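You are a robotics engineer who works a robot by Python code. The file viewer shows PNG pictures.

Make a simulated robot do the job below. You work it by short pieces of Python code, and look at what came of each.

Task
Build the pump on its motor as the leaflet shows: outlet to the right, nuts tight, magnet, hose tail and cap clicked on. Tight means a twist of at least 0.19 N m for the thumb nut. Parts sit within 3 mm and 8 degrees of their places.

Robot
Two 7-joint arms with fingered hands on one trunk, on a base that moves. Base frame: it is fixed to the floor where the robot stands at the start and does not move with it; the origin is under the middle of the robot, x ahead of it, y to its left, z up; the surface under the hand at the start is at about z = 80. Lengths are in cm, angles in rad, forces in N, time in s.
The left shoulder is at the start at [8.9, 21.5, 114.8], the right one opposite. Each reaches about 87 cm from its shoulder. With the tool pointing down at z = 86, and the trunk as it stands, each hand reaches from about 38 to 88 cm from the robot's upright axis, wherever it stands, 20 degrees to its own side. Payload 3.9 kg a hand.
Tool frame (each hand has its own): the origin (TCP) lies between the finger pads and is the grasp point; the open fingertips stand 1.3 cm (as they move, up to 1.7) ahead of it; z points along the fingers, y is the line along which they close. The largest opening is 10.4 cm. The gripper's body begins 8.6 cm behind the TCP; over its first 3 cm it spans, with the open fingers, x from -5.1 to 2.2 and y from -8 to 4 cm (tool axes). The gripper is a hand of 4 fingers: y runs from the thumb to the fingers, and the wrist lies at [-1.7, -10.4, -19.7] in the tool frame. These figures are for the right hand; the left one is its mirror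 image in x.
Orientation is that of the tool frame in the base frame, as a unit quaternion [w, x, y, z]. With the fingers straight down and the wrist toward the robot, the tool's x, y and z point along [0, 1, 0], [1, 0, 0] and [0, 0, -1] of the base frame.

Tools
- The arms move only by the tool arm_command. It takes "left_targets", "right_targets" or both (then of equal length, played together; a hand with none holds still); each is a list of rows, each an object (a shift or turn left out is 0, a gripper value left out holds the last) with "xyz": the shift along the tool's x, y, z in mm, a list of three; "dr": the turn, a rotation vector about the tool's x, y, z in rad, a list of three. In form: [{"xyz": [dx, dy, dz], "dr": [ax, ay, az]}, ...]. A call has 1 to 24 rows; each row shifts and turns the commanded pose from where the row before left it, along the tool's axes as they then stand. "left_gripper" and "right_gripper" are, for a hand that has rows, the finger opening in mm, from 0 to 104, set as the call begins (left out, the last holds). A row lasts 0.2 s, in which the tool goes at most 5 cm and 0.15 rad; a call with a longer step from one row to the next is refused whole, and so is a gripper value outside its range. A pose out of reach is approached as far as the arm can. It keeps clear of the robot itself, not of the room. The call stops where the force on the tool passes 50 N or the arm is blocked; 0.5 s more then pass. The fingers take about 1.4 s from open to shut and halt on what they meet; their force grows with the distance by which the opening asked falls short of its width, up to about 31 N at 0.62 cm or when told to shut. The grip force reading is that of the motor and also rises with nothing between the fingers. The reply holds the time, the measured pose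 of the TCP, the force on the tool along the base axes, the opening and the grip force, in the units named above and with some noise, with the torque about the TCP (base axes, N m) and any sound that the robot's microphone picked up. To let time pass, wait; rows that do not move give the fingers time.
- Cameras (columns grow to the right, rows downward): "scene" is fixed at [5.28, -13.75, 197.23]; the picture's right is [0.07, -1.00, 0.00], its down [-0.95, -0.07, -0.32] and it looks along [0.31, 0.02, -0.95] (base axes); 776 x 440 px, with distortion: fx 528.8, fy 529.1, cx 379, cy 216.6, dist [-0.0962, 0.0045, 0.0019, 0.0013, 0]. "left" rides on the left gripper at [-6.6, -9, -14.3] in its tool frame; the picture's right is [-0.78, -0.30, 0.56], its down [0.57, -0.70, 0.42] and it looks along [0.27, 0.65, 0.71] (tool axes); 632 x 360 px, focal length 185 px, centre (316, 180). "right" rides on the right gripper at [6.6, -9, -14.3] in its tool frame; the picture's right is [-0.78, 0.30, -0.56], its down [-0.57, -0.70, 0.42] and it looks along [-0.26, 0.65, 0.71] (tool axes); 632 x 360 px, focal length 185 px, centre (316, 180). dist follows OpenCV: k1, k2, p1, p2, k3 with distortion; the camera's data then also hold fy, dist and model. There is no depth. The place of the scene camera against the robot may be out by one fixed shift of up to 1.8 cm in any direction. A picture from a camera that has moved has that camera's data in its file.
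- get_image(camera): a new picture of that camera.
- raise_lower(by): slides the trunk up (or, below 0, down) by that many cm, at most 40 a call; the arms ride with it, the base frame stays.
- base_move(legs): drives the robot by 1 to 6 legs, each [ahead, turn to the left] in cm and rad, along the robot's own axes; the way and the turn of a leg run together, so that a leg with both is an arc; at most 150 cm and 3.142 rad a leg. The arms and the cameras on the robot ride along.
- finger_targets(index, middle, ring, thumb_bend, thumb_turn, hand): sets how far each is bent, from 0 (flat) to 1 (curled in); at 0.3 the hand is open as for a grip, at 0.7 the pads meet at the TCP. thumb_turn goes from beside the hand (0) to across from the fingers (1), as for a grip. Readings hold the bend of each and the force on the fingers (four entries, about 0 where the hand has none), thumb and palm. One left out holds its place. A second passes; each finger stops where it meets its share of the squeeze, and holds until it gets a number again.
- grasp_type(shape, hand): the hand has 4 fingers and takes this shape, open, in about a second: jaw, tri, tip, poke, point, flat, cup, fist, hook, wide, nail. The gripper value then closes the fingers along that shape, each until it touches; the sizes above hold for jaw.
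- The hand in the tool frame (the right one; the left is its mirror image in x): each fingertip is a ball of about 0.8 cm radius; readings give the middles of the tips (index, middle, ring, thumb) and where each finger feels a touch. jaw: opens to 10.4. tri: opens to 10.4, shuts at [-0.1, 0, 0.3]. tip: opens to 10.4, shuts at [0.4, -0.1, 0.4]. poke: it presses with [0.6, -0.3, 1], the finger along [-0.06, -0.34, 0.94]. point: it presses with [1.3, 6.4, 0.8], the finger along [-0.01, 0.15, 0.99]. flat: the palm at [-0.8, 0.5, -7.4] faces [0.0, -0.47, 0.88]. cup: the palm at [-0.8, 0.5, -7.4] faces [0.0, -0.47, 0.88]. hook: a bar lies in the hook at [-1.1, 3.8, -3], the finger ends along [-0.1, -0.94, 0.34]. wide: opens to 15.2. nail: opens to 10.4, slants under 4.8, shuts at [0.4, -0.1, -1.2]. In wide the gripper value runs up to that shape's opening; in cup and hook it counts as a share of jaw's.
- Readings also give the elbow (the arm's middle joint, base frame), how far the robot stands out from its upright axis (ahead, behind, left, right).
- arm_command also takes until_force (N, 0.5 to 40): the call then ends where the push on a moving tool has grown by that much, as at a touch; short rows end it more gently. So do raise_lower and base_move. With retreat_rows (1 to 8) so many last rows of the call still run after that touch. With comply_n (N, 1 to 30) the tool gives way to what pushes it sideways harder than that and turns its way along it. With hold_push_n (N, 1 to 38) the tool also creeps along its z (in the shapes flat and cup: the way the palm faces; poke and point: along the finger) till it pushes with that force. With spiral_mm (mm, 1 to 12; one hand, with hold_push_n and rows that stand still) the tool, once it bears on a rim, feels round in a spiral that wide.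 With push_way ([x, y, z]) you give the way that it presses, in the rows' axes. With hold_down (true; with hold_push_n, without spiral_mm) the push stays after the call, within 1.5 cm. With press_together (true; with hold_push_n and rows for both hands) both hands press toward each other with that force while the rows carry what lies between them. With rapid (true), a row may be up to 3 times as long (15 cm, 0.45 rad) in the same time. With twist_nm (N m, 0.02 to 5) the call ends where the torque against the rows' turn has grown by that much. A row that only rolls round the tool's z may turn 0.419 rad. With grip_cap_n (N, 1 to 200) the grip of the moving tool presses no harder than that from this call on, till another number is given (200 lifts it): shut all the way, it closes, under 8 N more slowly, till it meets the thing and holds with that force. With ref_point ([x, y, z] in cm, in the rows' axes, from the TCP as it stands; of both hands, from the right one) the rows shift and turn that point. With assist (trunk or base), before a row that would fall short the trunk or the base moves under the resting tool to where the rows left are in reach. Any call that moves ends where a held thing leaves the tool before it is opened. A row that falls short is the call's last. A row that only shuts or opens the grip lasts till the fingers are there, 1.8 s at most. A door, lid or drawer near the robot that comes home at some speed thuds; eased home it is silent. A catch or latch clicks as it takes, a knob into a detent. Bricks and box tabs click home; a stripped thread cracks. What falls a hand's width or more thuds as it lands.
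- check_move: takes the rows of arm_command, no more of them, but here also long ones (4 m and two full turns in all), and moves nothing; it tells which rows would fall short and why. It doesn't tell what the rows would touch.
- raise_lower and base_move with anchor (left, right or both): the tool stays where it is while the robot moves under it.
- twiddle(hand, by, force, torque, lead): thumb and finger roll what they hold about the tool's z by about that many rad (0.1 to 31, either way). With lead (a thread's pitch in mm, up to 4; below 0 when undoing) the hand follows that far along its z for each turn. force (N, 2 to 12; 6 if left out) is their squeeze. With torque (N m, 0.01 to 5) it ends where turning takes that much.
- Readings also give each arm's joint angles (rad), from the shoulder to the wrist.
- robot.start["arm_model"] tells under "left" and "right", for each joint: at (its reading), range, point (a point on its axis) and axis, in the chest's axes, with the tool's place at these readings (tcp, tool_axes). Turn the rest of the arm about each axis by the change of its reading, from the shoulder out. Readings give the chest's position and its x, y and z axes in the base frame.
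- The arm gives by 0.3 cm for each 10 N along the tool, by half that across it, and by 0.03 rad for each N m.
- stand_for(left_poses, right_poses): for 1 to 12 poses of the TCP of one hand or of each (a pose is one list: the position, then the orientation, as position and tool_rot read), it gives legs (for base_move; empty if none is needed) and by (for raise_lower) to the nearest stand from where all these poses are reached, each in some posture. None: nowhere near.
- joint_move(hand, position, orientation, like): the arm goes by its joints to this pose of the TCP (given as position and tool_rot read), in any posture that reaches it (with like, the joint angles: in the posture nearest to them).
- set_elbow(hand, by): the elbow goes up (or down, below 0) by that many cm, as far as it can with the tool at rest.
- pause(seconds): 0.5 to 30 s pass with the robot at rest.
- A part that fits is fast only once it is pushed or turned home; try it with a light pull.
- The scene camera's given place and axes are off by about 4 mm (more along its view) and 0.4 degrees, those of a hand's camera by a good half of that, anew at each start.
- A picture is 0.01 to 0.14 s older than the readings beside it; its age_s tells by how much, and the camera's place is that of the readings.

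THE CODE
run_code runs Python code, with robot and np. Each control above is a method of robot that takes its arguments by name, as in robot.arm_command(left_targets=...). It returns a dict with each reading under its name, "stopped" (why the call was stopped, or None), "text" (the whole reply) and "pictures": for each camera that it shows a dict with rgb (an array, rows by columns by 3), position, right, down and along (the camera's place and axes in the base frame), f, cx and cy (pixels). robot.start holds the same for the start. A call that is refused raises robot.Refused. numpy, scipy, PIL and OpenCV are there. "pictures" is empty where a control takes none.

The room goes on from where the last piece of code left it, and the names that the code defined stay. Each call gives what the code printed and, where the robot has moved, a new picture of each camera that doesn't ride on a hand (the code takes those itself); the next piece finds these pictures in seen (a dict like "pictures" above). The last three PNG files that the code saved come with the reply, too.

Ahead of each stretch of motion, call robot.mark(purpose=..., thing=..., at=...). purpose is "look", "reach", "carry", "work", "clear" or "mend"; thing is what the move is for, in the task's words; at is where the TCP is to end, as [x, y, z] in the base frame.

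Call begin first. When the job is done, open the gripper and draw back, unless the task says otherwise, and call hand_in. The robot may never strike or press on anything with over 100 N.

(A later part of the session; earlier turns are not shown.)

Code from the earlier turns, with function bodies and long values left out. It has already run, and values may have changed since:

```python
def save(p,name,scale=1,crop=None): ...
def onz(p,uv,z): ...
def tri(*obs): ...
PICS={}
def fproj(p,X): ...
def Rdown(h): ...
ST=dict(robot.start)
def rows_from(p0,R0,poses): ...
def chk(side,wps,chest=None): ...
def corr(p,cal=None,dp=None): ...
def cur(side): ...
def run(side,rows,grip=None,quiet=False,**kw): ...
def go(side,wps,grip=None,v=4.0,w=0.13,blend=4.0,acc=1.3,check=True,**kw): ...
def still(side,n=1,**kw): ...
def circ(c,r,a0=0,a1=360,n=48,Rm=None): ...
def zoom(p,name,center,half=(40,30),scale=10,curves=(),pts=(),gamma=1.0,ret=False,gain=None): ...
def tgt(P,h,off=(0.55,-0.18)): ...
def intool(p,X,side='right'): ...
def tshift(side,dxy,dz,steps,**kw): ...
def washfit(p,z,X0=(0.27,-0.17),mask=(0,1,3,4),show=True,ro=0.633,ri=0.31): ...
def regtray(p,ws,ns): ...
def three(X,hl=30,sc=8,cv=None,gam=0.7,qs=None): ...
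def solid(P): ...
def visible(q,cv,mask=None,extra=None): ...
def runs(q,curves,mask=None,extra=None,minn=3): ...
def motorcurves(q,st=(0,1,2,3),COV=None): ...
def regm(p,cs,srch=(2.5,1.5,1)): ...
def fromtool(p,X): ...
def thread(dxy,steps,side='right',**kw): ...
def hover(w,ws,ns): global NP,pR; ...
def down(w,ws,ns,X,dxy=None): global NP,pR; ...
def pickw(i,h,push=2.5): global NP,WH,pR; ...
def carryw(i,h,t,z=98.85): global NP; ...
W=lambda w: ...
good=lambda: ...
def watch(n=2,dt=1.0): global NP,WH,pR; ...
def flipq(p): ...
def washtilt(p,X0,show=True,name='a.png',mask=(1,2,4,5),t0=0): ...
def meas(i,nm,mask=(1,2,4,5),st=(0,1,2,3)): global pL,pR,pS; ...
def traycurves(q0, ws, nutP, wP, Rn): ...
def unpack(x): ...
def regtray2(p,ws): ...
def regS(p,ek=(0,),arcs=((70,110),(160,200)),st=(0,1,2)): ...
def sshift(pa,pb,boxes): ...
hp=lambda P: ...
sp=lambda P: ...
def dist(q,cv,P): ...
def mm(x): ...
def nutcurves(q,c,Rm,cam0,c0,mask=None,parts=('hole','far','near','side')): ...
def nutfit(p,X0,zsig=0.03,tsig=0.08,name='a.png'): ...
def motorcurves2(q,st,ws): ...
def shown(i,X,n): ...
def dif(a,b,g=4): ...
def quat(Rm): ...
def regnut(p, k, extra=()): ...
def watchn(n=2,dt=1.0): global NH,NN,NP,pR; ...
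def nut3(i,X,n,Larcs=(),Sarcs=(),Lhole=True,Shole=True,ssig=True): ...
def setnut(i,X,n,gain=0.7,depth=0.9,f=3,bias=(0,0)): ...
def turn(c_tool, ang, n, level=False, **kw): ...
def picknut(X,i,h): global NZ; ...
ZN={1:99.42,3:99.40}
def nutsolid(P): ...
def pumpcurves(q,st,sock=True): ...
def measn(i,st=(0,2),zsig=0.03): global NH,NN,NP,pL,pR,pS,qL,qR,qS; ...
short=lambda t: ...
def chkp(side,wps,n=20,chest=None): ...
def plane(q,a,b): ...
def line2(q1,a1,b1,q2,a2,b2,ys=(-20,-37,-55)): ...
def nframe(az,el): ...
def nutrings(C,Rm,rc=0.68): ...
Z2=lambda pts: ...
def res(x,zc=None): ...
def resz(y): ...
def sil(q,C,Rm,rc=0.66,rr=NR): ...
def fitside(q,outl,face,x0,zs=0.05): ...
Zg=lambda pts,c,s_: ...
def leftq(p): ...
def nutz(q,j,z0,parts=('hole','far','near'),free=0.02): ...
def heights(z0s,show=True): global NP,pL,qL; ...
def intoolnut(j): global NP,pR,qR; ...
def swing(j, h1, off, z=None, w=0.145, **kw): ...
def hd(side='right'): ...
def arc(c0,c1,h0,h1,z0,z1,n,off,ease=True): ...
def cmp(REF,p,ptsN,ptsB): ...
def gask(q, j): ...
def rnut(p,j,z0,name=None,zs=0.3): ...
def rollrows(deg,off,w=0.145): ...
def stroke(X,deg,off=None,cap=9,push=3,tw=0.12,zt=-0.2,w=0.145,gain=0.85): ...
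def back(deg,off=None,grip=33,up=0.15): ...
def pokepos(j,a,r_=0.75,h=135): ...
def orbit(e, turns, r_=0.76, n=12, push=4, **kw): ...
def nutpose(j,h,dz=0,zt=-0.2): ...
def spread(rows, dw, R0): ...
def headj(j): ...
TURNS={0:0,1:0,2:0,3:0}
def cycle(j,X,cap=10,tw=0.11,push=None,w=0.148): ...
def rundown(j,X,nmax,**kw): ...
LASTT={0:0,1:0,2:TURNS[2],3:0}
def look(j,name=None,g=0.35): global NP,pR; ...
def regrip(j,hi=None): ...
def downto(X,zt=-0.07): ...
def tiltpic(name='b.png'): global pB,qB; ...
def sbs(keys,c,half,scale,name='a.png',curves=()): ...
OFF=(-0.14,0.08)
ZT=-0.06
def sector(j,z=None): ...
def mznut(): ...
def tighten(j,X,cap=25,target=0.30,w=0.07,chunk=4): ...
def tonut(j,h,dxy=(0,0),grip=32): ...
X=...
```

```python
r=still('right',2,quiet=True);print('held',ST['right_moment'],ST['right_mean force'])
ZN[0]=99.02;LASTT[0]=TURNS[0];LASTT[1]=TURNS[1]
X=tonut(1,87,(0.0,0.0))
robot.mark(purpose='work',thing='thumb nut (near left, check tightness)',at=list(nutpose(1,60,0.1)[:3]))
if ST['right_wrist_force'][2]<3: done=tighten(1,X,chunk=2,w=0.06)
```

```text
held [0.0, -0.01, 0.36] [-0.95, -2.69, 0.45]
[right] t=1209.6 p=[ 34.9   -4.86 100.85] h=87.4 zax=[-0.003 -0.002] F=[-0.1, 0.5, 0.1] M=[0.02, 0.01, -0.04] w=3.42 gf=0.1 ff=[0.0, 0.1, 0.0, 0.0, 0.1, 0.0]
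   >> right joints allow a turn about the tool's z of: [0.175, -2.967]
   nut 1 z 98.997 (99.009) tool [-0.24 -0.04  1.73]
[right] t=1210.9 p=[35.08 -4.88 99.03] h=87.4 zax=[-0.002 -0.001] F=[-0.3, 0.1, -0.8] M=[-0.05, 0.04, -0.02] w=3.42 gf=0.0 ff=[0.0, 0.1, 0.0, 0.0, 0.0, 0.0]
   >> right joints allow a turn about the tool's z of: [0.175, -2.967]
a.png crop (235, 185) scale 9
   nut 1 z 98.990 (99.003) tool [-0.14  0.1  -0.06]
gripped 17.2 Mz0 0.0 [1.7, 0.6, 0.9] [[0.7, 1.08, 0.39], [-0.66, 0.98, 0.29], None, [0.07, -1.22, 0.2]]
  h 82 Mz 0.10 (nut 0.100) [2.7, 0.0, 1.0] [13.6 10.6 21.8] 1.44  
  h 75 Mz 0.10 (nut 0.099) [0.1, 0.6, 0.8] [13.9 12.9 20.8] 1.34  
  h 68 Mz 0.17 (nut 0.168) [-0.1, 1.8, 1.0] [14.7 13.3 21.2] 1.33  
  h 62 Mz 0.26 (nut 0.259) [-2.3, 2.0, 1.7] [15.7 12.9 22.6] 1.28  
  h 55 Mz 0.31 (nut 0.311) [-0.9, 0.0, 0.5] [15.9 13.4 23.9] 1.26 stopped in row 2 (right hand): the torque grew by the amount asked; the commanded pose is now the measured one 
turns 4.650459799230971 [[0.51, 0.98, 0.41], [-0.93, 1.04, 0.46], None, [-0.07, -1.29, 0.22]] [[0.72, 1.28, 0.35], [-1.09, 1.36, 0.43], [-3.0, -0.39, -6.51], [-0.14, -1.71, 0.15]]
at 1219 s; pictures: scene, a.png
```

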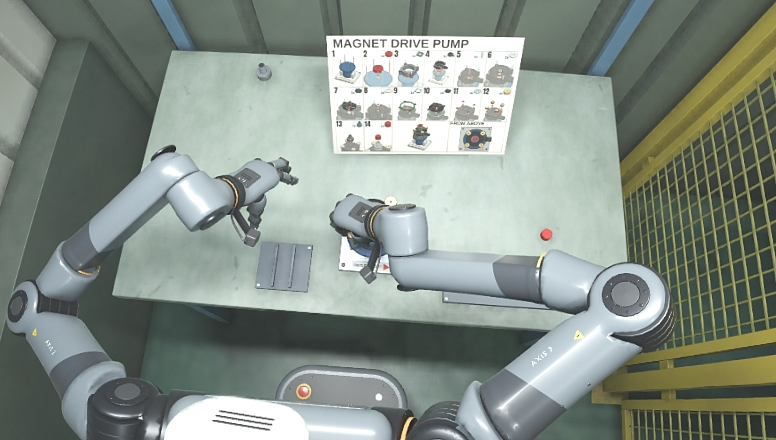

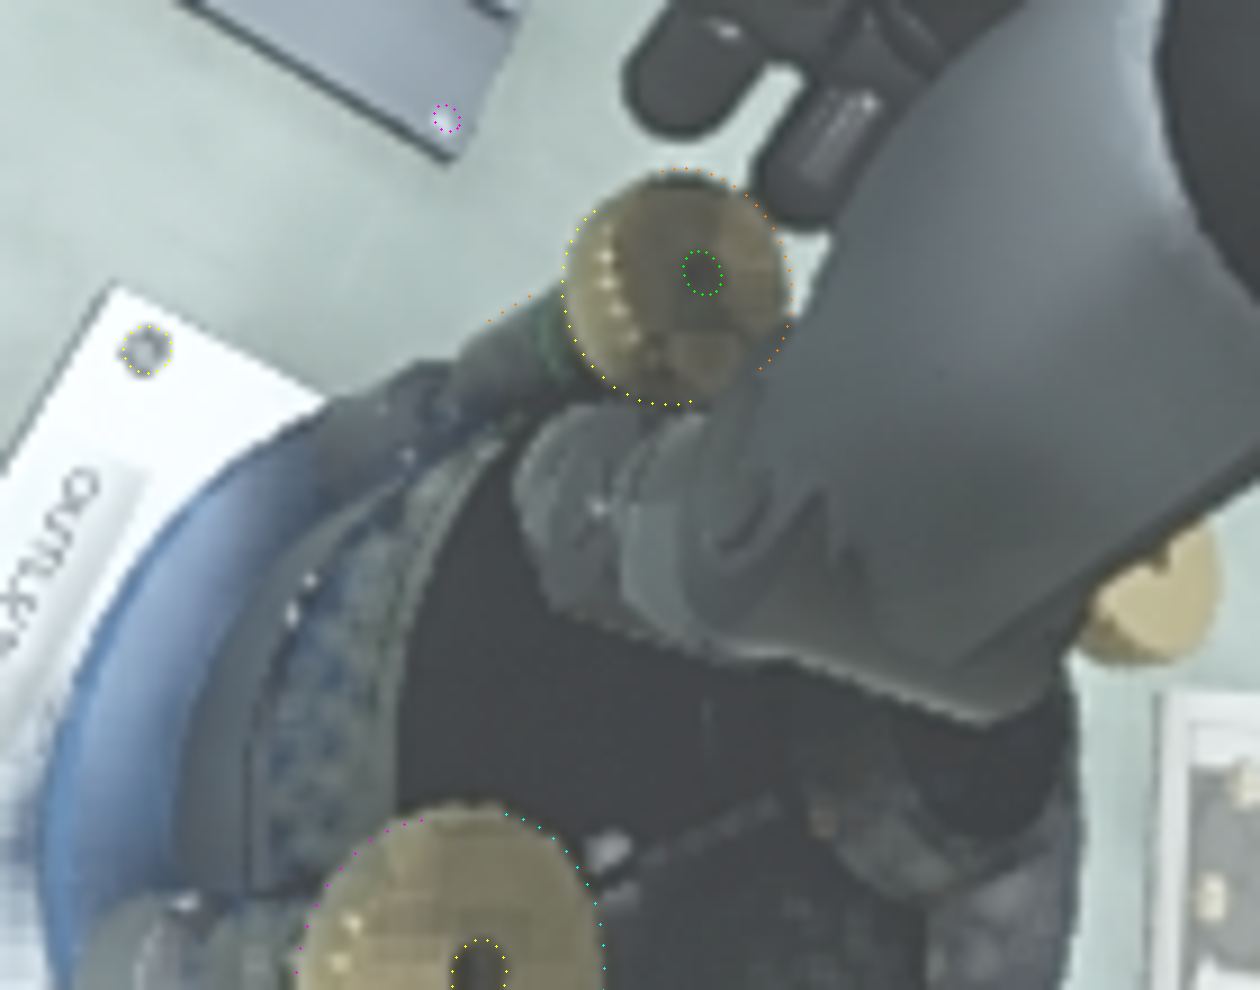

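```python
r=still('right',2,quiet=True);print('held',ST['right_moment'],ST['right_mean force'])
LASTT[1]=TURNS[1];LASTT[3]=TURNS[3]
X=tonut(3,62,(0.1,-0.1))
robot.mark(purpose='work',thing='thumb nut (far right, check tightness)',at=list(nutpose(3,30,0.1)[:3]))
if ST['right_wrist_force'][2]<3: done=tighten(3,X,chunk=2,w=0.06)
r=still('right',2,quiet=True);print('held',ST['right_moment'],ST['right_mean force'])
```

```text
held [0.05, -0.03, 0.28] [-0.7, 0.48, 0.55]
[right] t=1223.2 p=[ 42.02 -11.92 100.86] h=61.6 zax=[-0.003  0.002] F=[0.4, 1.0, 0.0] M=[-0.01, 0.01, 0.02] w=3.28 gf=0.1 ff=[0.1, 0.0, 0.1, 0.1, 0.1, 0.0]
   >> right joints allow a turn about the tool's z of: [0.0, -3.142]
   nut 3 z 99.071 (99.051) tool [-0.04 -0.02  1.7 ]
[right] t=1224.5 p=[ 41.9  -11.97  99.13] h=61.7 zax=[-0.002  0.001] F=[0.0, -0.4, 0.3] M=[-0.03, -0.02, -0.02] w=3.28 gf=0.0 ff=[0.0, 0.0, 0.1, 0.0, 0.1, 0.1]
   >> right joints allow a turn about the tool's z of: [0.0, 0.0]
a.png crop (235, 185) scale 9
   nut 3 z 99.085 (99.063) tool [-0.26  0.21 -0.09]
gripped 21.3 Mz0 -0.06 [0.4, -0.2, 0.6] [[0.59, 1.29, 0.34], [-0.81, 1.18, 0.25], None, [-0.03, -0.98, 0.21]]
  h 57 Mz 0.03 (nut 0.030) [-1.5, 0.7, 0.1] [12.6 11.4 21.9] 1.48  
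  h 51 Mz 0.12 (nut 0.121) [-2.5, 1.0, 0.0] [13.7 12.9 24. ] 1.47  
  h 44 Mz 0.28 (nut 0.281) [-3.4, 1.4, 0.3] [16.3 12.7 24.6] 1.47  
turns 4.532638262524353 [[0.51, 1.21, 0.33], [-0.86, 1.12, 0.37], None, [-0.2, -1.1, 0.26]] [[0.79, 1.48, 0.32], [-1.16, 1.62, 0.43], [-3.07, -0.45, -6.36], [-0.3, -1.61, 0.17]]
held [-0.01, -0.01, 0.32] [-2.95, 1.52, 0.36]
at 1229 s; pictures: scene, a.png
```

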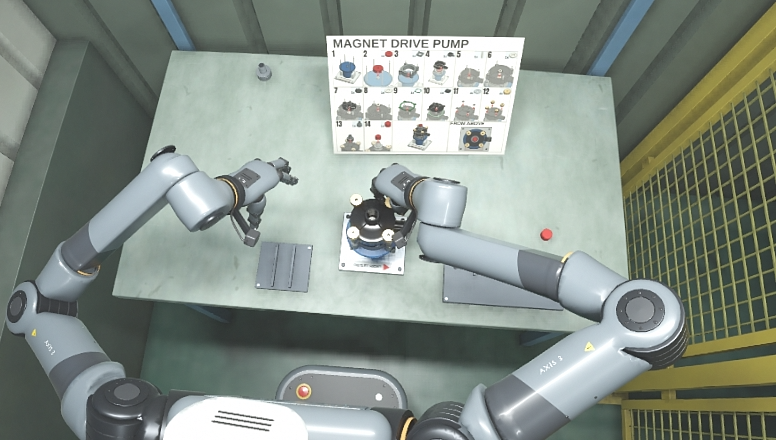

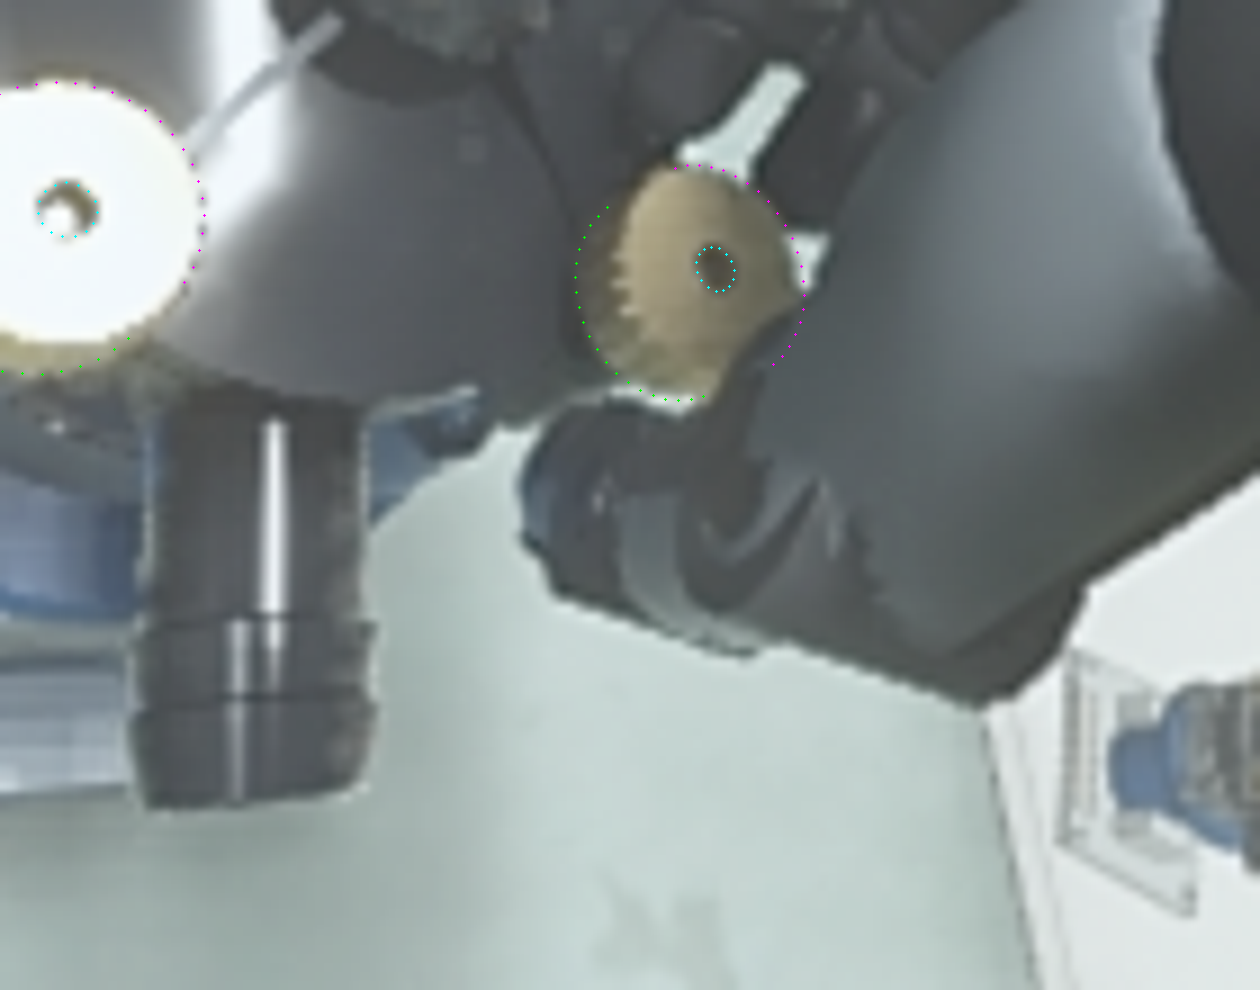

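```python
LASTT[3]=TURNS[3];LASTT[2]=TURNS[2]
def tighten(j,X,cap=25,target=0.30,w=0.06,chunk=1):
    R0=cur('right')[1];d=np.array([X[0]-OFF[0],X[1]-OFF[1],X[2]-(ZT-0.06)])
    if np.abs(d).max()>0.13: run('right',[{'xyz':[float(v*8.5) for v in d]}],quiet=True)
    r=still('right',1,grip=0,grip_cap_n=cap,quiet=True);r=still('right',3,quiet=True)
    print('gripped',ST['right_finger_force'],'Mz0',ST['right_moment'][2],ST['right_wrist_force'],ST.get('right_touch'))
    lo,hi=sector(j,ZN[j]-0.03);h0=headj(j);n=int((h0-lo)/np.degrees(w))
    rows=rows_from(np.array([*tgt((0,0),0,OFF),0]),Rdown(0),arc((0,0),(0,0),0,-n*np.degrees(w),0,0,n,OFF,ease=False));done=False
    for k in range(0,len(rows),chunk):
        r=run('right',rows[k:k+chunk],quiet=True)
        print('  %.1f Mz %.2f'%(h0-headj(j),mznut()),ST['right_wrist_force'],np.array(ST['right_finger forces'])[[0,1,4]],ST['right_grip_width'],np.array(ST['right_fingertips'])[[0,1,3],0],r['stopped'] or '',r.get('heard',''))
        if mznut()>=target-0.01: done=True;break
        if r['stopped'] or np.linalg.norm(ST['right_wrist_force'])>13:break
    TURNS[j]+=(h0-headj(j))/360;LASTT[j]=TURNS[j];r=still('right',2,quiet=True);print('held',ST['right_moment'],ST['right_mean force']);return done
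X=tonut(2,172,(0,0))
robot.mark(purpose='work',thing='thumb nut (near right, check tightness)',at=list(nutpose(2,150,0.1)[:3]))
if ST['right_wrist_force'][2]<3: done=tighten(2,X)
```

```text
[right] t=1234.7 p=[ 35.15 -11.67 100.84] h=172.0 zax=[-0.001  0.004] F=[0.0, 0.8, 0.4] M=[-0.03, 0.03, 0.04] w=3.24 gf=0.0 ff=[0.1, 0.0, 0.0, 0.1, 0.0, 0.0]
   >> right joints allow a turn about the tool's z of: [1.745, -1.571]
   nut 2 z 99.043 (99.041) tool [-0.01  0.03  1.72]
[right] t=1236.0 p=[ 35.17 -11.86  99.07] h=171.9 zax=[0.    0.003] F=[-0.6, -1.0, 0.8] M=[0.05, -0.01, 0.0] w=3.24 gf=0.1 ff=[0.1, 0.0, 0.0, 0.0, 0.0, 0.0]
   >> right joints allow a turn about the tool's z of: [1.745, -1.571]
a.png crop (235, 185) scale 9
   nut 2 z 99.064 (99.049) tool [-0.14  0.13 -0.14]
gripped 25.0 Mz0 -0.06 [-0.2, 0.6, -0.5] [[0.68, 1.13, 0.42], [-0.68, 1.11, 0.41], None, [0.06, -1.11, 0.19]]
  3.1 Mz -0.05 [0.0, 1.0, 0.0] [11.9 13.5 22.2] 1.58 [ 0.75 -1.07  0.  ]  
  6.8 Mz 0.01 [-1.0, -1.3, 1.8] [ 9.3  9.4 15.7] 1.51 [ 0.75 -1.14 -0.01]  
  9.8 Mz 0.06 [-1.7, -2.8, 0.0] [10.   9.5 16.3] 1.59 [ 0.75 -1.14 -0.01]  
  13.3 Mz 0.10 [-1.7, -2.7, 1.5] [14.  11.8 21.6] 1.49 [ 0.75 -1.04 -0.14]  
  16.7 Mz 0.13 [-0.3, -2.8, 0.2] [14.2 12.1 22.3] 1.42 [ 0.75 -1.04 -0.14]  
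  19.9 Mz 0.24 [-1.6, -3.4, 0.2] [16.2 11.6 22.5] 1.43 [ 0.81 -1.04 -0.14]  
  23.4 Mz 0.29 [0.4, -2.2, -0.3] [16.  12.  23.4] 1.43 [ 0.81 -1.04 -0.14]  
held [0.01, 0.03, 0.28] [-1.12, -3.41, 0.18]
at 1243 s; pictures: scene, a.png
```

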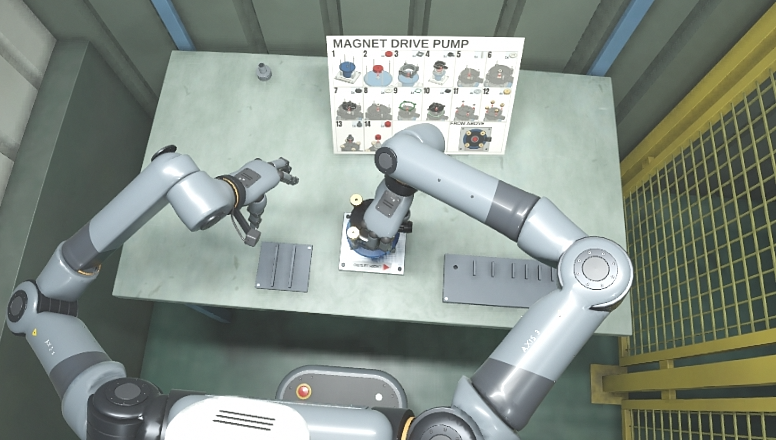

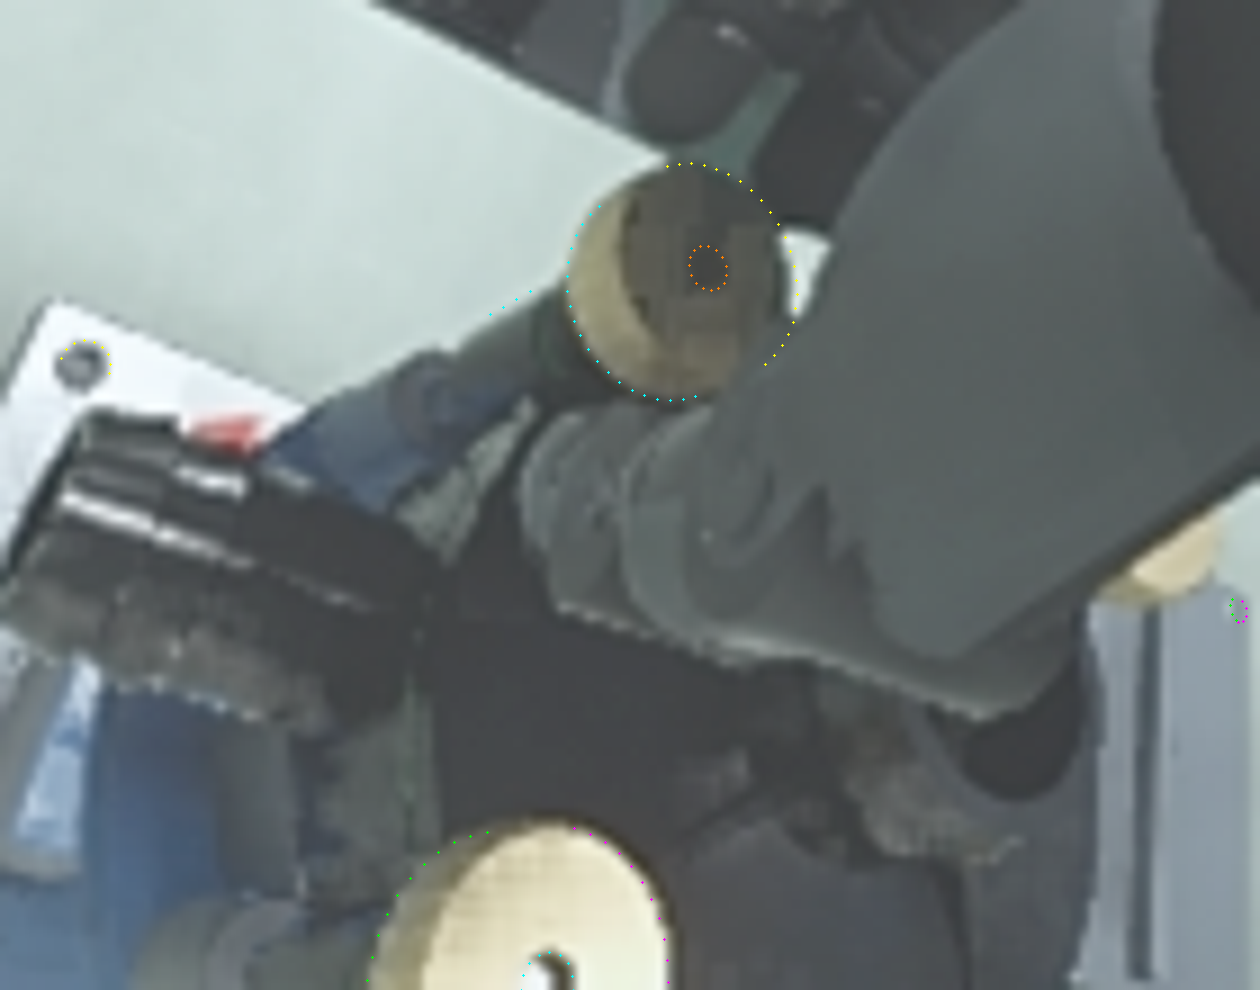

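```python
S=PICS['S_clear'];qS=dict(corr(S));qS['_c']=1
a=zoom(qS,'',(264,72),half=(16,16),scale=22,gamma=1.0,ret=True);b=zoom(qS,'',(546,234),half=(16,16),scale=22,ret=True)
save(np.hstack([a,b]),'a.png')
zoom(qS,'b.png',(410,136),half=(85,22),scale=8)
# pictures in which the hose tail or the leaflet's panels 13/14 appear large
def best(P,cams=('left','right'),n=6):
    out=[]
    for k,p in PICS.items():
        if p.get('cam') in cams:
            q=corr(p);v=np.array(P)-q['position'];z=v@q['along']
            if z>3:
                u=fproj(q,P)[0]
                if 10<u[0]<620 and 10<u[1]<350: out.append((round(185/z,1),k,u.round().tolist()))
    return sorted(out,reverse=True)[:n]
print(best([82.8,23.9,82]));print(best([43.6,-48.4,81]))
P13=onz(qS,(365,142),84);print(P13,best(P13,n=10))
```

```text
crop (248, 56) scale 22
crop (530, 218) scale 22
b.png crop (325, 114) scale 8
[(np.float64(4.4), 'L32', [240.0, 127.0]), (np.float64(4.2), 'L31', [249.0, 134.0]), (np.float64(3.9), 'Rk1', [432.0, 315.0]), (np.float64(3.6), 'L7', [276.0, 44.0]), (np.float64(3.6), 'L6', [276.0, 43.0]), (np.float64(3.5), 'R124', [260.0, 46.0])]
[(np.float64(23.1), 'R6', [23.0, 309.0]), (np.float64(23.1), 'R5', [23.0, 309.0]), (np.float64(23.1), 'R4', [25.0, 309.0]), (np.float64(15.3), 'R3', [78.0, 303.0]), (np.float64(11.3), 'R89', [360.0, 350.0]), (np.float64(11.3), 'R88', [360.0, 350.0])]
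[62.526 -4.59  84.   ] [(np.float64(9.2), 'L32', [405.0, 40.0]), (np.float64(8.5), 'L31', [411.0, 62.0]), (np.float64(6.0), 'R9', [401.0, 299.0]), (np.float64(5.7), 'R8', [394.0, 299.0]), (np.float64(5.5), 'R86', [358.0, 294.0]), (np.float64(5.5), 'R85', [358.0, 295.0]), (np.float64(5.5), 'R60', [328.0, 72.0]), (np.float64(5.4), 'R84', [353.0, 294.0]), (np.float64(5.4), 'R83', [351.0, 295.0]), (np.float64(5.3), 'R25', [372.0, 291.0])]
at 1243 s; pictures: a.png, b.png
```

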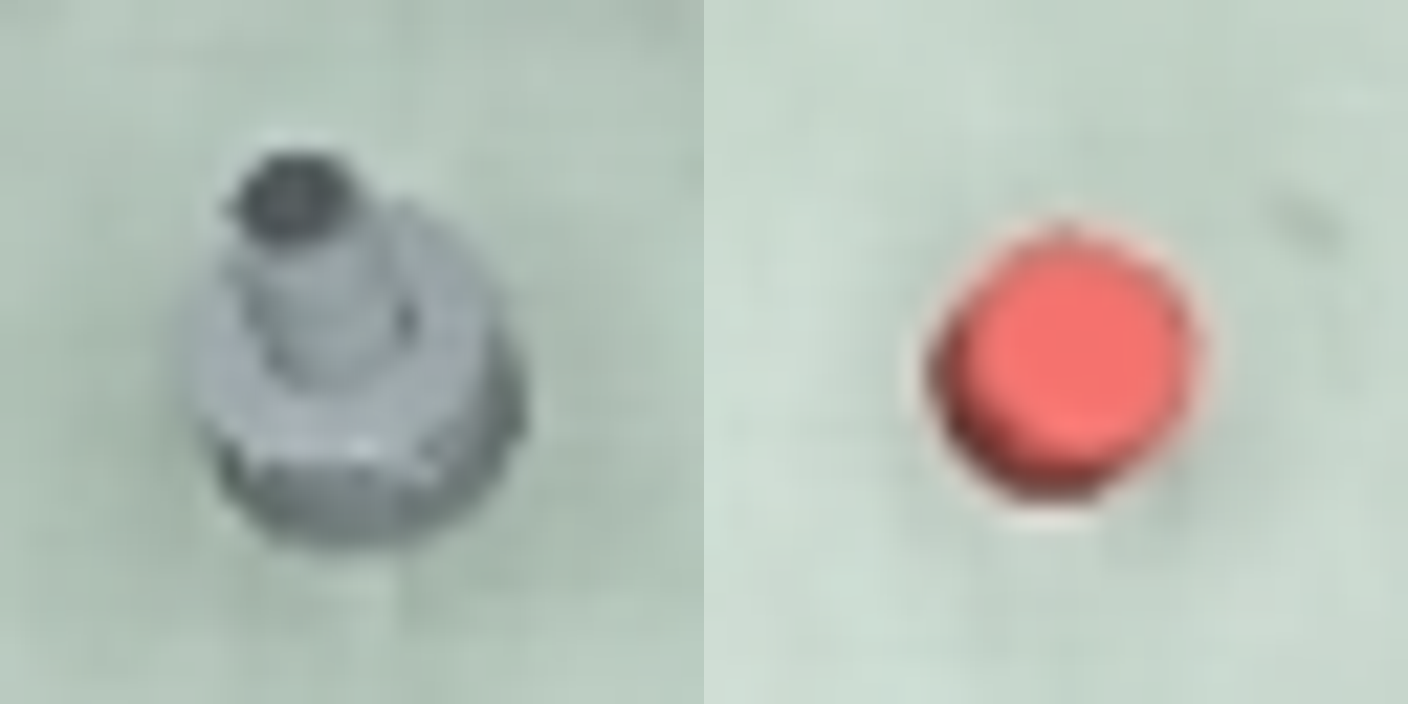

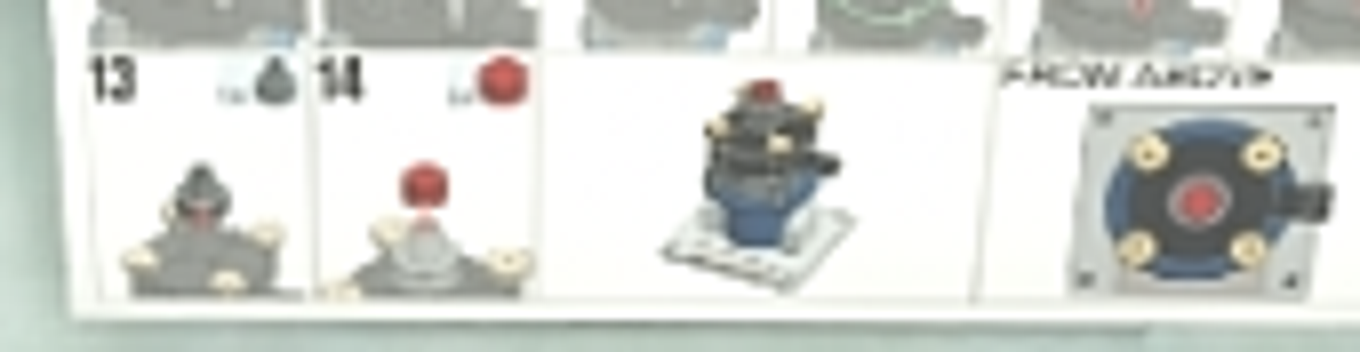

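```python
ims=[]
for k in('L32','Rk1','L7'):
    q=dict(corr(PICS[k]));q['_c']=1;ims.append(zoom(q,'',[82.8,23.9,82],half=(20,20),scale=12,ret=True))
save(np.hstack(ims),'a.png')
ims=[]
for k in('R5','R3'):
    q=dict(corr(PICS[k]));q['_c']=1;ims.append(zoom(q,'',[43.6,-48.4,81],half=(50,45),scale=7,ret=True))
save(np.hstack(ims),'b.png')
q=dict(corr(PICS['Rk1']));q['_c']=1;save(PICS['Rk1'],'c.png',2.3)
```

```text
crop (220, 107) scale 12
crop (412, 295) scale 12
crop (256, 24) scale 12
crop (-27, 264) scale 7
crop (28, 258) scale 7
at 1243 s; pictures: a.png, b.png, c.png
```

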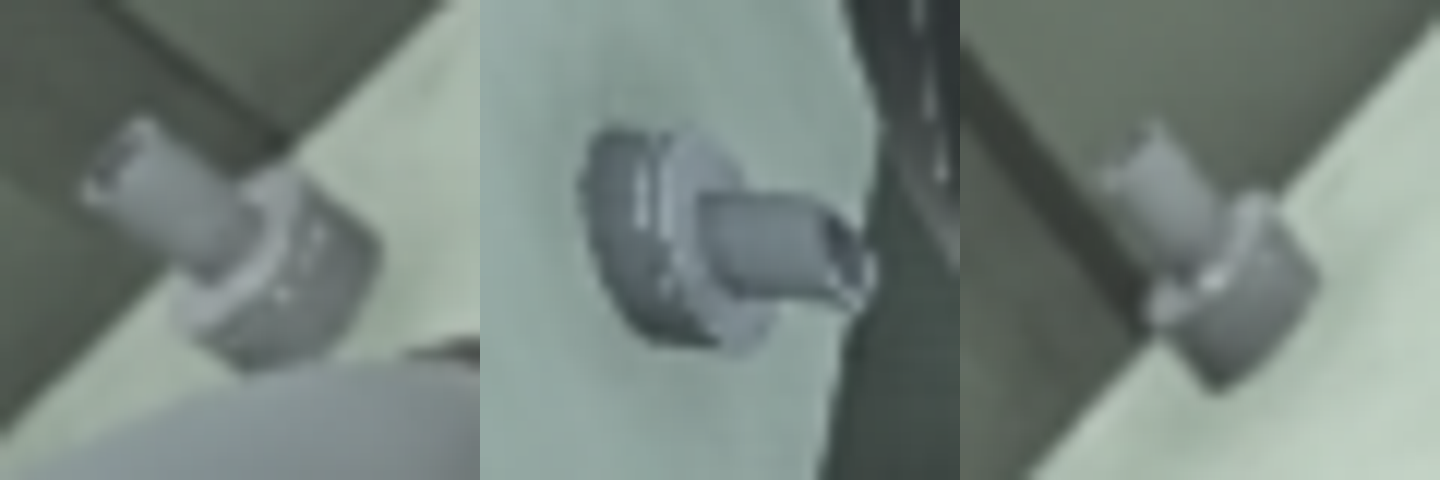

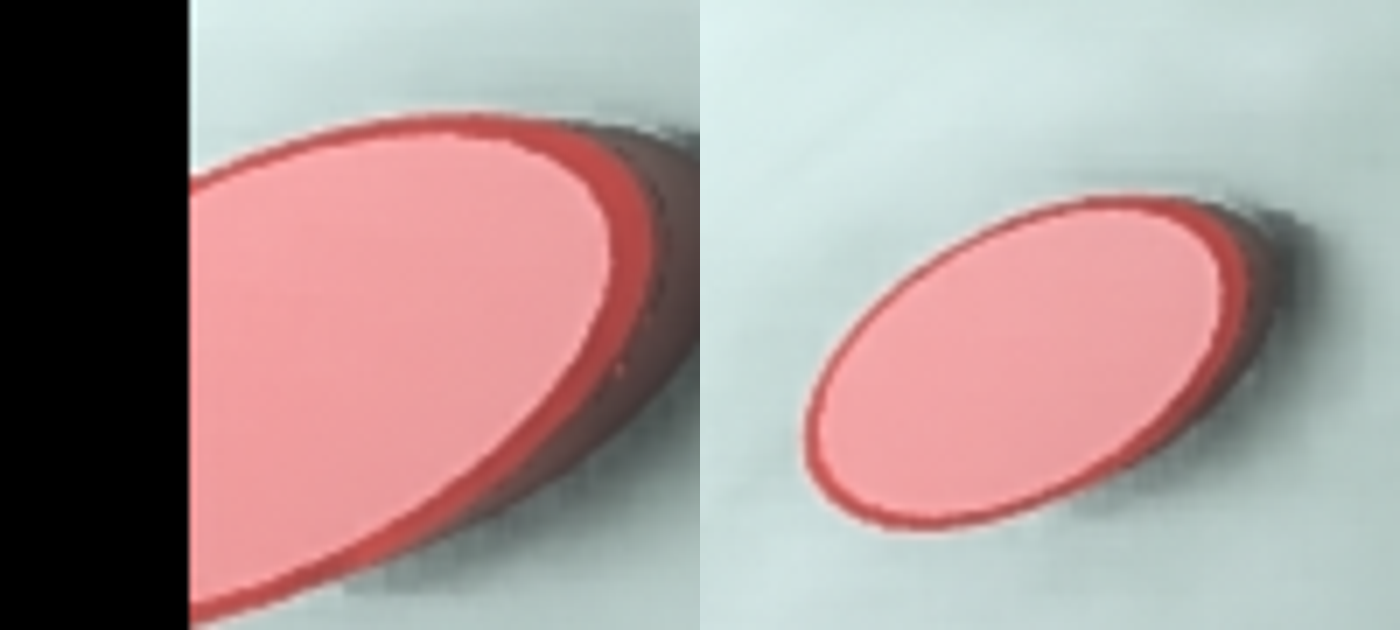

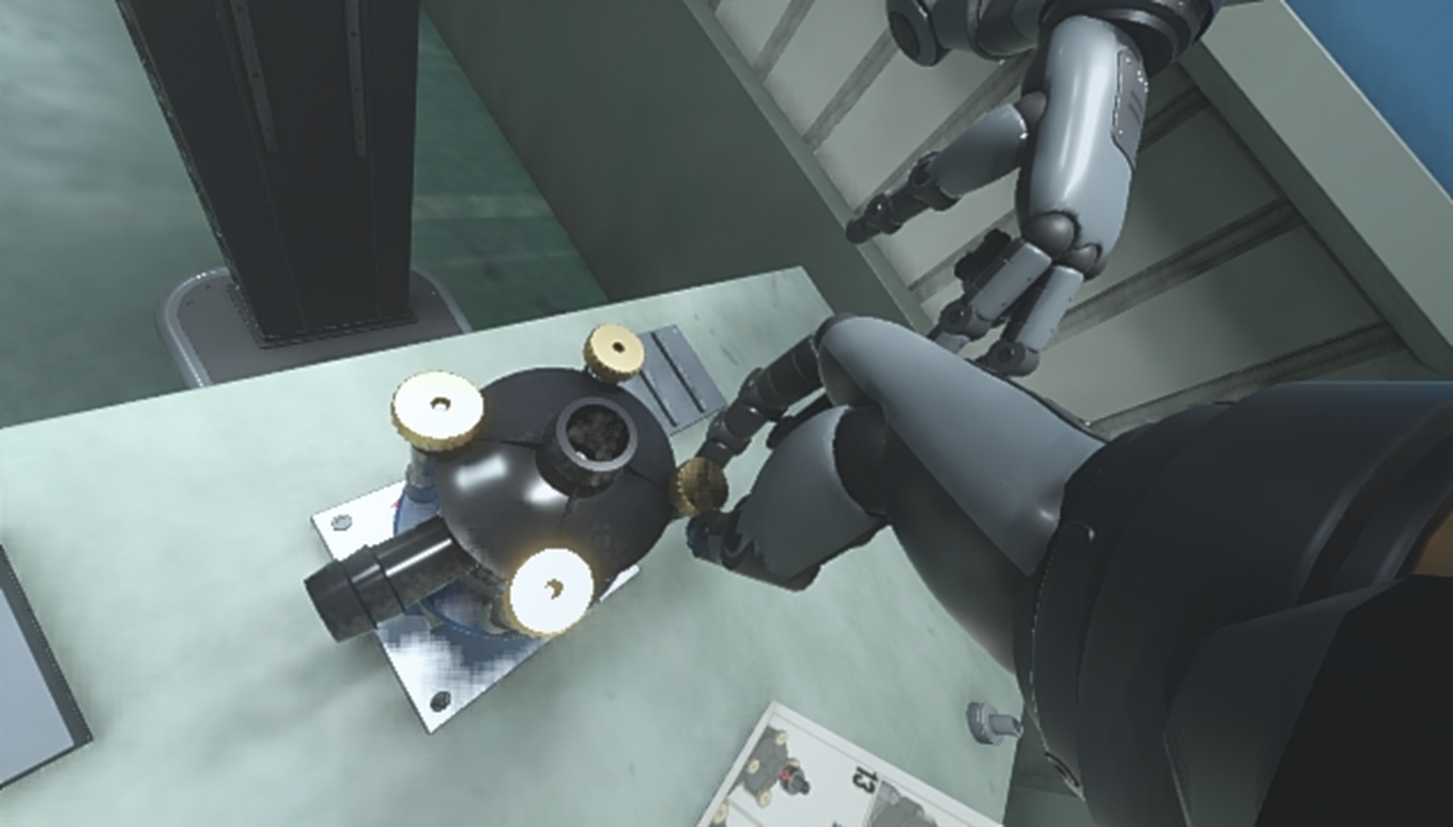

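```python
qs=[qS]+[dict(corr(PICS[k]),_c=1) for k in('L32','Rk1','L7')]
top=tri((qs[0],(261.0,64.6)),(qs[1],(229.1,120.3)),(qs[2],(441.9,315.4)),(qs[3],(269.7,36.0)));print(top)
TT=top[0].copy()
def tailrings(c,z0=80.06,r1=1.75,h1=1.75,r2=0.8,h2=4.45,Rm=None):
    Rm=np.eye(3) if Rm is None else Rm;b=np.array([c[0],c[1],z0]);n=Rm[:,2]
    return [circ(b,r1,n=36,Rm=Rm),circ(b+n*h1,r1,n=36,Rm=Rm),circ(b+n*h1,r2,n=18,Rm=Rm),circ(b+n*h2,r2,n=18,Rm=Rm)]
ims=[zoom(q,'',[TT[0],TT[1],82.2],half=(15,15),scale=12,ret=True,curves=tailrings(TT,h2=TT[2]-80.06)) for q in qs]
save(np.hstack(ims),'a.png')
q3,q5=[dict(corr(PICS[k]),_c=1) for k in('R3','R5')]
def capm(x): return [(q3,circ(x[:3],x[3],n=40),{}),(qS,circ(x[:3],x[3],-120,30,14),{})]
print(tri((q3,(28+(1020-700)/7,258+362/7)),(qS,(530+(1080-704)/22-0.5,218+345/22-0.5))))
for h in(0,-20,20):
    print(h,robot.stand_for(left_poses=[[TT[0],TT[1],z,*quat(Rdown(h))] for z in(82,90)])['text'][:300])
```

```text
(array([82.675, 24.002, 84.472]), array([0.115, 0.121, 0.045, 0.054]))
crop (247, 55) scale 12
crop (224, 112) scale 12
crop (417, 299) scale 12
crop (261, 29) scale 12
(array([ 43.409, -48.511,  81.428]), array([0.107, 0.107]))
0 legs: [[30.0, 0.0]]
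by: 0.0
-20 legs: [[30.0, 0.0]]
by: 0.0
20 legs: [[30.0, 0.0]]
by: 0.0
at 1243 s; pictures: scene, a.png
```

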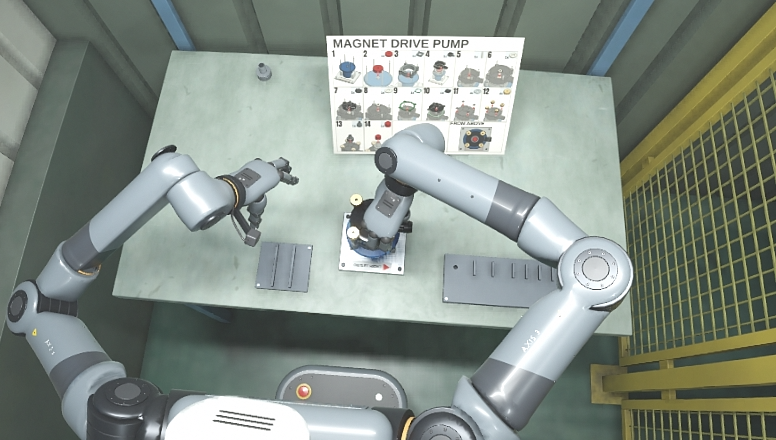

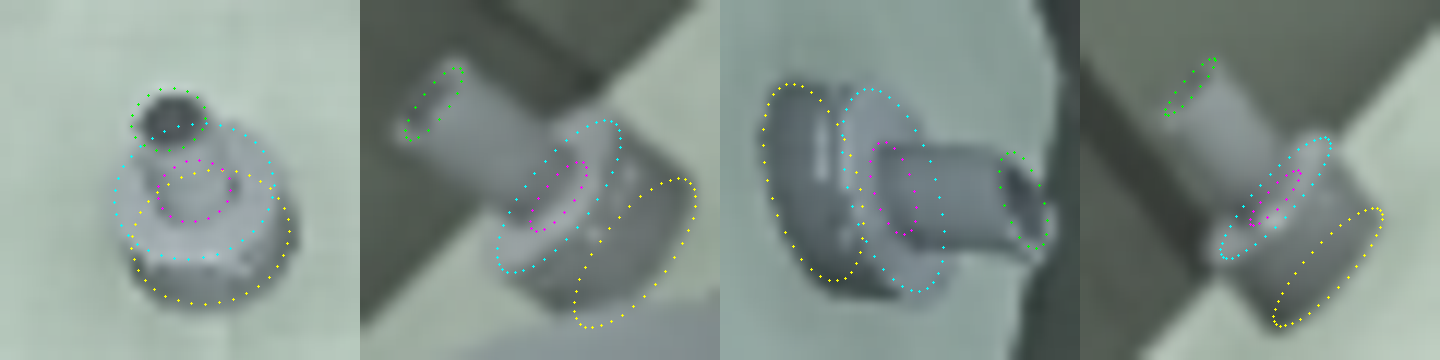

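```python
print(ST['chest position'],ST['stands out'],ST['left_joint angles'],ST['left_elbow'])
for cx in(-2,0,2,4):
    for cz in(104,112,122.7):
        out=[]
        for h in(0,-25):
            wp=[(60,24,97,h),(82.65,24,92,h),(82.65,24,83.1,h)]
            dz=np.array([cx+9.9,0,cz-122.7])
            t=chk('left',wp,chest=(cx,0,cz));out.append('OK' if 'every row' in t else t.replace('\n',' ')[:110])
        print(cx,cz,out)
```

```text
[-9.95, -0.01, 122.98] [60.6, 23.5, 52.8, 47.1] [0.632, 1.051, -0.429, 2.1, -2.063, 1.351, -2.724] [13.35, 44.89, 113.42]
-2 104 ['left hand would fall short: row 2, 3 (row 2: joint 7 at its end (1 is at the shoulder); short by 5.4 cm and 0.', 'left hand would fall short: row 1, 2, 3 (row 1: joint 7 at its end (1 is at the shoulder); short by 5.9 cm and']
-2 112 ['left hand would fall short: row 2, 3 (row 2: joint 7 at its end (1 is at the shoulder); short by 4.4 cm and 0.', 'left hand would fall short: row 1, 2, 3 (row 1: joint 7 at its end (1 is at the shoulder); short by 4.4 cm and']
-2 122.7 ['left hand would fall short: row 2, 3 (row 2: joint 7 at its end (1 is at the shoulder); short by 5.5 cm and 0.', 'left hand would fall short: row 1, 2, 3 (row 1: joint 7 at its end (1 is at the shoulder); short by 3.6 cm and']
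0 104 ['left hand would fall short: row 2, 3 (row 2: joint 7 at its end (1 is at the shoulder); short by 3.2 cm and 0.', 'left hand would fall short: row 1, 2, 3 (row 1: joint 7 at its end (1 is at the shoulder); short by 4.6 cm and']
0 112 ['left hand would fall short: row 2, 3 (row 2: joint 7 at its end (1 is at the shoulder); short by 2.8 cm and 0.', 'left hand would fall short: row 1, 2, 3 (row 1: joint 7 at its end (1 is at the shoulder); short by 2.1 cm and']
0 122.7 ['left hand would fall short: row 2, 3 (row 2: joint 7 at its end (1 is at the shoulder); short by 3.3 cm and 0.', 'left hand would fall short: row 1, 2, 3 (row 1: joint 7 at its end (1 is at the shoulder); short by 2.2 cm and']
2 104 ['left hand would fall short: row 2, 3 (row 2: joint 7 at its end (1 is at the shoulder); short by 1.0 cm and 0.', 'left hand would fall short: row 1, 2, 3 (row 1: joint 7 at its end (1 is at the shoulder); short by 3.4 cm and']
2 112 ['left hand would fall short: row 2, 3 (row 2: joint 7 at its end (1 is at the shoulder); short by 0.7 cm and 0.', 'left hand would fall short: row 1, 2, 3 (row 1: joint 7 at its end (1 is at the shoulder); short by 1.9 cm and']
2 122.7 ['left hand would fall short: row 2, 3 (row 2: joint 7 at its end (1 is at the shoulder); short by 1.8 cm and 0.', 'left hand would fall short: row 2, 3 (row 2: joint 7 at its end (1 is at the shoulder); short by 23.2 cm and 0']
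4 104 ['OK', 'left hand would fall short: row 1, 2, 3 (row 1: joint 7 at its end (1 is at the shoulder); short by 2.3 cm and']
4 112 ['OK', 'left hand would fall short: row 1, 2, 3 (row 1: joint 7 at its end (1 is at the shoulder); short by 0.9 cm and']
4 122.7 ['left hand would fall short: row 3 (row 3: joint 7 at its end (1 is at the shoulder); short by 4.5 cm and 0.0 r', 'left hand would fall short: row 2, 3 (row 2: joint 7 at its end (1 is at the shoulder); short by 22.3 cm and 0']
at 1243 s; pictures: scene
```

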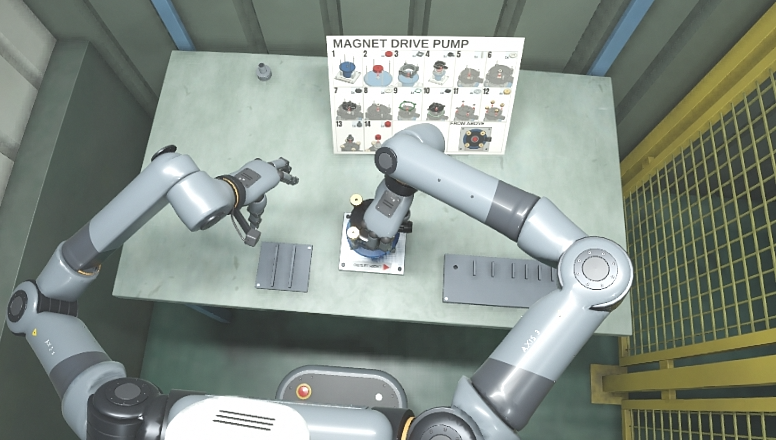

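```python
import re
def sh(t):
    if 'every row' in t:return 'OK'
    m=re.search(r'fall short: (row [\d, ]+)\(row \d+: ([^(;]*).*?short by ([\d.]+)',t.replace('\n',' '));return ' '.join(m.groups()) if m else t[:80]
for cx in(-2,0,2,4):
    for cz in(106,114,122.7):
        out=[]
        for h in(10,25,40):
            wp=[(60,24,97,h),(82.65,24,92,h),(82.65,24,83.1,h)]
            out.append(sh(chk('left',wp,chest=(cx,0,cz))))
        print(cx,cz,out)
print('pump')
for cx in(-10,-4,0,3):
    for cz in(106,114,122.7):
        out=[]
        for h in(-45,-20,0,20):
            wp=[(50,15,108,h),(38.7,-8.3,107,h),(38.7,-8.3,102,h)]
            out.append(sh(chk('left',wp,chest=(cx,0,cz))))
        print(cx,cz,out)
```

```text
-2 106 ['row 2, 3  joint 7 at its end  1.9', 'row 2, 3  the arm is stretched 2.1', 'row 2, 3  joint 5 at its end  3.2']
-2 114 ['row 2, 3  joint 7 at its end  1.8', 'row 2, 3  the arm is stretched 2.1', 'row 2, 3  joint 5 at its end  3.2']
-2 122.7 ['row 2, 3  joint 7 at its end  2.9', 'row 2, 3  the arm is stretched 3.2', 'row 2, 3  the arm is stretched 4.3']
0 106 ['OK', 'OK', 'row 2, 3  the arm is stretched 1.2']
0 114 ['row 3  joint 7 at its end  4.5', 'row 3  joint 5 at its end  6.6', 'row 2, 3  the arm is stretched 1.2']
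0 122.7 ['row 2, 3  joint 7 at its end  0.9', 'row 2, 3  the arm is stretched 1.2', 'row 2, 3  joint 5 at its end  2.3']
2 106 ['OK', 'OK', 'OK']
2 114 ['OK', 'OK', 'row 3  joint 5 at its end  2.0']
2 122.7 ['row 3  joint 7 at its end  4.0', 'row 3  joint 5 at its end  4.9', 'row 3  joint 5 at its end  8.9']
4 106 ['OK', 'OK', 'OK']
4 114 ['OK', 'OK', 'OK']
4 122.7 ['OK', 'OK', 'row 3  joint 5 at its end  2.2']
pump
-10 106 ['row 1, 2, 3  joint 7 at its end  11.6', 'row 2, 3  the arm would meet the other arm 2.2', 'row 3  the arm would meet the other arm 5.0', 'OK']
-10 114 ['row 1, 2, 3  joint 7 at its end  8.4', 'row 2, 3  the arm would meet the other arm 2.7', 'row 2, 3  the arm would meet the other arm 1.4', 'row 3  the arm would meet the other arm 5.0']
-10 122.7 ['row 1, 2  joint 7 at its end  5.9', 'OK', 'OK', 'OK']
-4 106 ['row 1, 2, 3  joint 7 at its end  8.6', 'row 2, 3  the arm would meet the other arm 2.6', 'OK', 'OK']
-4 114 ['row 1, 2  joint 7 at its end  5.6', 'OK', 'OK', 'OK']
-4 122.7 ['row 1, 2  joint 7 at its end  2.9', 'OK', 'OK', 'OK']
0 106 ['row 1  joint 7 at its end  6.6', 'OK', 'OK', 'OK']
0 114 ['row 1, 2  joint 7 at its end  4.3', 'OK', 'OK', 'OK']
0 122.7 ['row 1  joint 7 at its end  1.7', 'OK', 'OK', 'OK']
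3 106 ['row 1  joint 7 at its end  4.2', 'OK', 'OK', 'OK']
3 114 ['row 1  joint 7 at its end  3.4', 'OK', 'OK', 'OK']
3 122.7 ['row 1  joint 7 at its end  1.7', 'OK', 'OK', 'OK']
at 1243 s; pictures: scene
```

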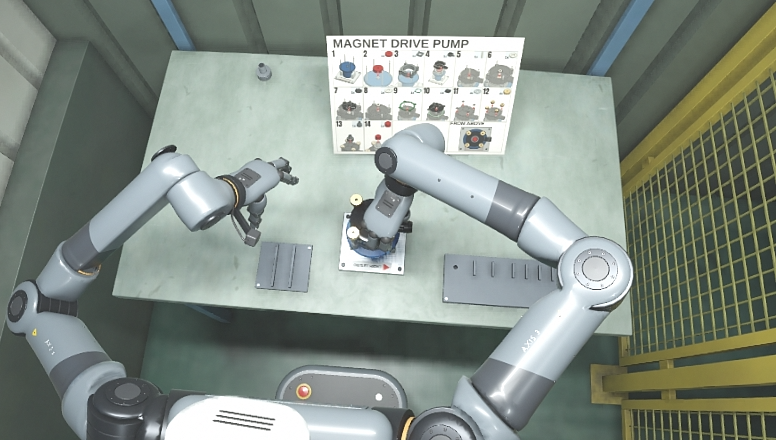

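```python
qa=corr(PICS['R142']) if 'R142' in PICS else None
qb=corr(PICS['Rk1']);qc=corr(PICS['R_b']);qd=corr(PICS['R_c'])
print('base front',tri((qS,(342,366)),(qd,(113,85)))[0] if 0 else '',onz(qS,(342,366),25),onz(qS,(342,366),30))
# trunk column: its two front corners at the base's top
for z in(22,26,30): print(z,onz(qb,(259/2.3,346/2.3),z),onz(qb,(412/2.3,320/2.3),z),onz(qc,(46/2,452/2),z))
print('stop button',tri((qS,(303.5,391)),(qc,(71,141))))
print('table edge',onz(qS,(250,306),80.06),onz(qS,(342,313),80.06),onz(qS,(450,321),80.06))
for cx in(5,6.5):
    print(cx,'L tail',[sh(chk('left',[(60,24,97,h),(82.65,24,92,h),(82.65,24,83.1,h)],chest=(cx,0,122.7))) for h in(10,20,30)])
    print(cx,'L pump',[sh(chk('left',[(55,20,108,15),(38.7,-8.3,107,h),(38.7,-8.3,102,h)],chest=(cx,0,122.7))) for h in(-50,-30,0)])
    print(cx,'R cap',[sh(chk('right',[(36,-25,104,100),(43.4,-48.5,90,h),(43.4,-48.5,81.4,h)],chest=(cx,0,122.7))) for h in(0,30,60)])
    print(cx,'R pump',[sh(chk('right',[(36,-25,108,100),(38.7,-8.3,108,h),(38.7,-8.3,104,h)],chest=(cx,0,122.7))) for h in(30,60,90)])
```

```text
base front  [13.035  0.497 25.   ] [12.806  0.117 30.   ]
22 [-17.334 -11.224  22.   ] [-17.367  11.764  22.   ] [-15.494  -9.725  22.   ]
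26 [-14.771 -11.413  26.   ] [-14.802  10.575  26.   ] [-14.867 -11.557  26.   ]
30 [-12.208 -11.602  30.   ] [-12.238   9.386  30.   ] [-14.239 -13.388  30.   ]
stop button (array([ 4.552, 11.878, 25.093]), array([0.134, 0.134]))
table edge [21.925 18.249 80.06 ] [21.974 -2.637 80.06 ] [ 21.929 -26.728  80.06 ]
5 L tail ['OK', 'OK', 'OK']
5 L pump ['OK', 'OK', 'OK']
5 R cap ['OK', 'OK', 'OK']
5 R pump ['row 2, 3  joint 4, 5 at its end  15.1', 'row 2, 3  joint 1, 4 at its end  12.4', 'OK']
6.5 L tail ['OK', 'OK', 'OK']
6.5 L pump ['OK', 'OK', 'OK']
6.5 R cap ['OK', 'OK', 'OK']
6.5 R pump ['row 2, 3  joint 1, 4 at its end  15.6', 'row 2, 3  joint 1, 4 at its end  14.7', 'row 2, 3  joint 1, 4 at its end  11.6']
at 1243 s; pictures: scene
```

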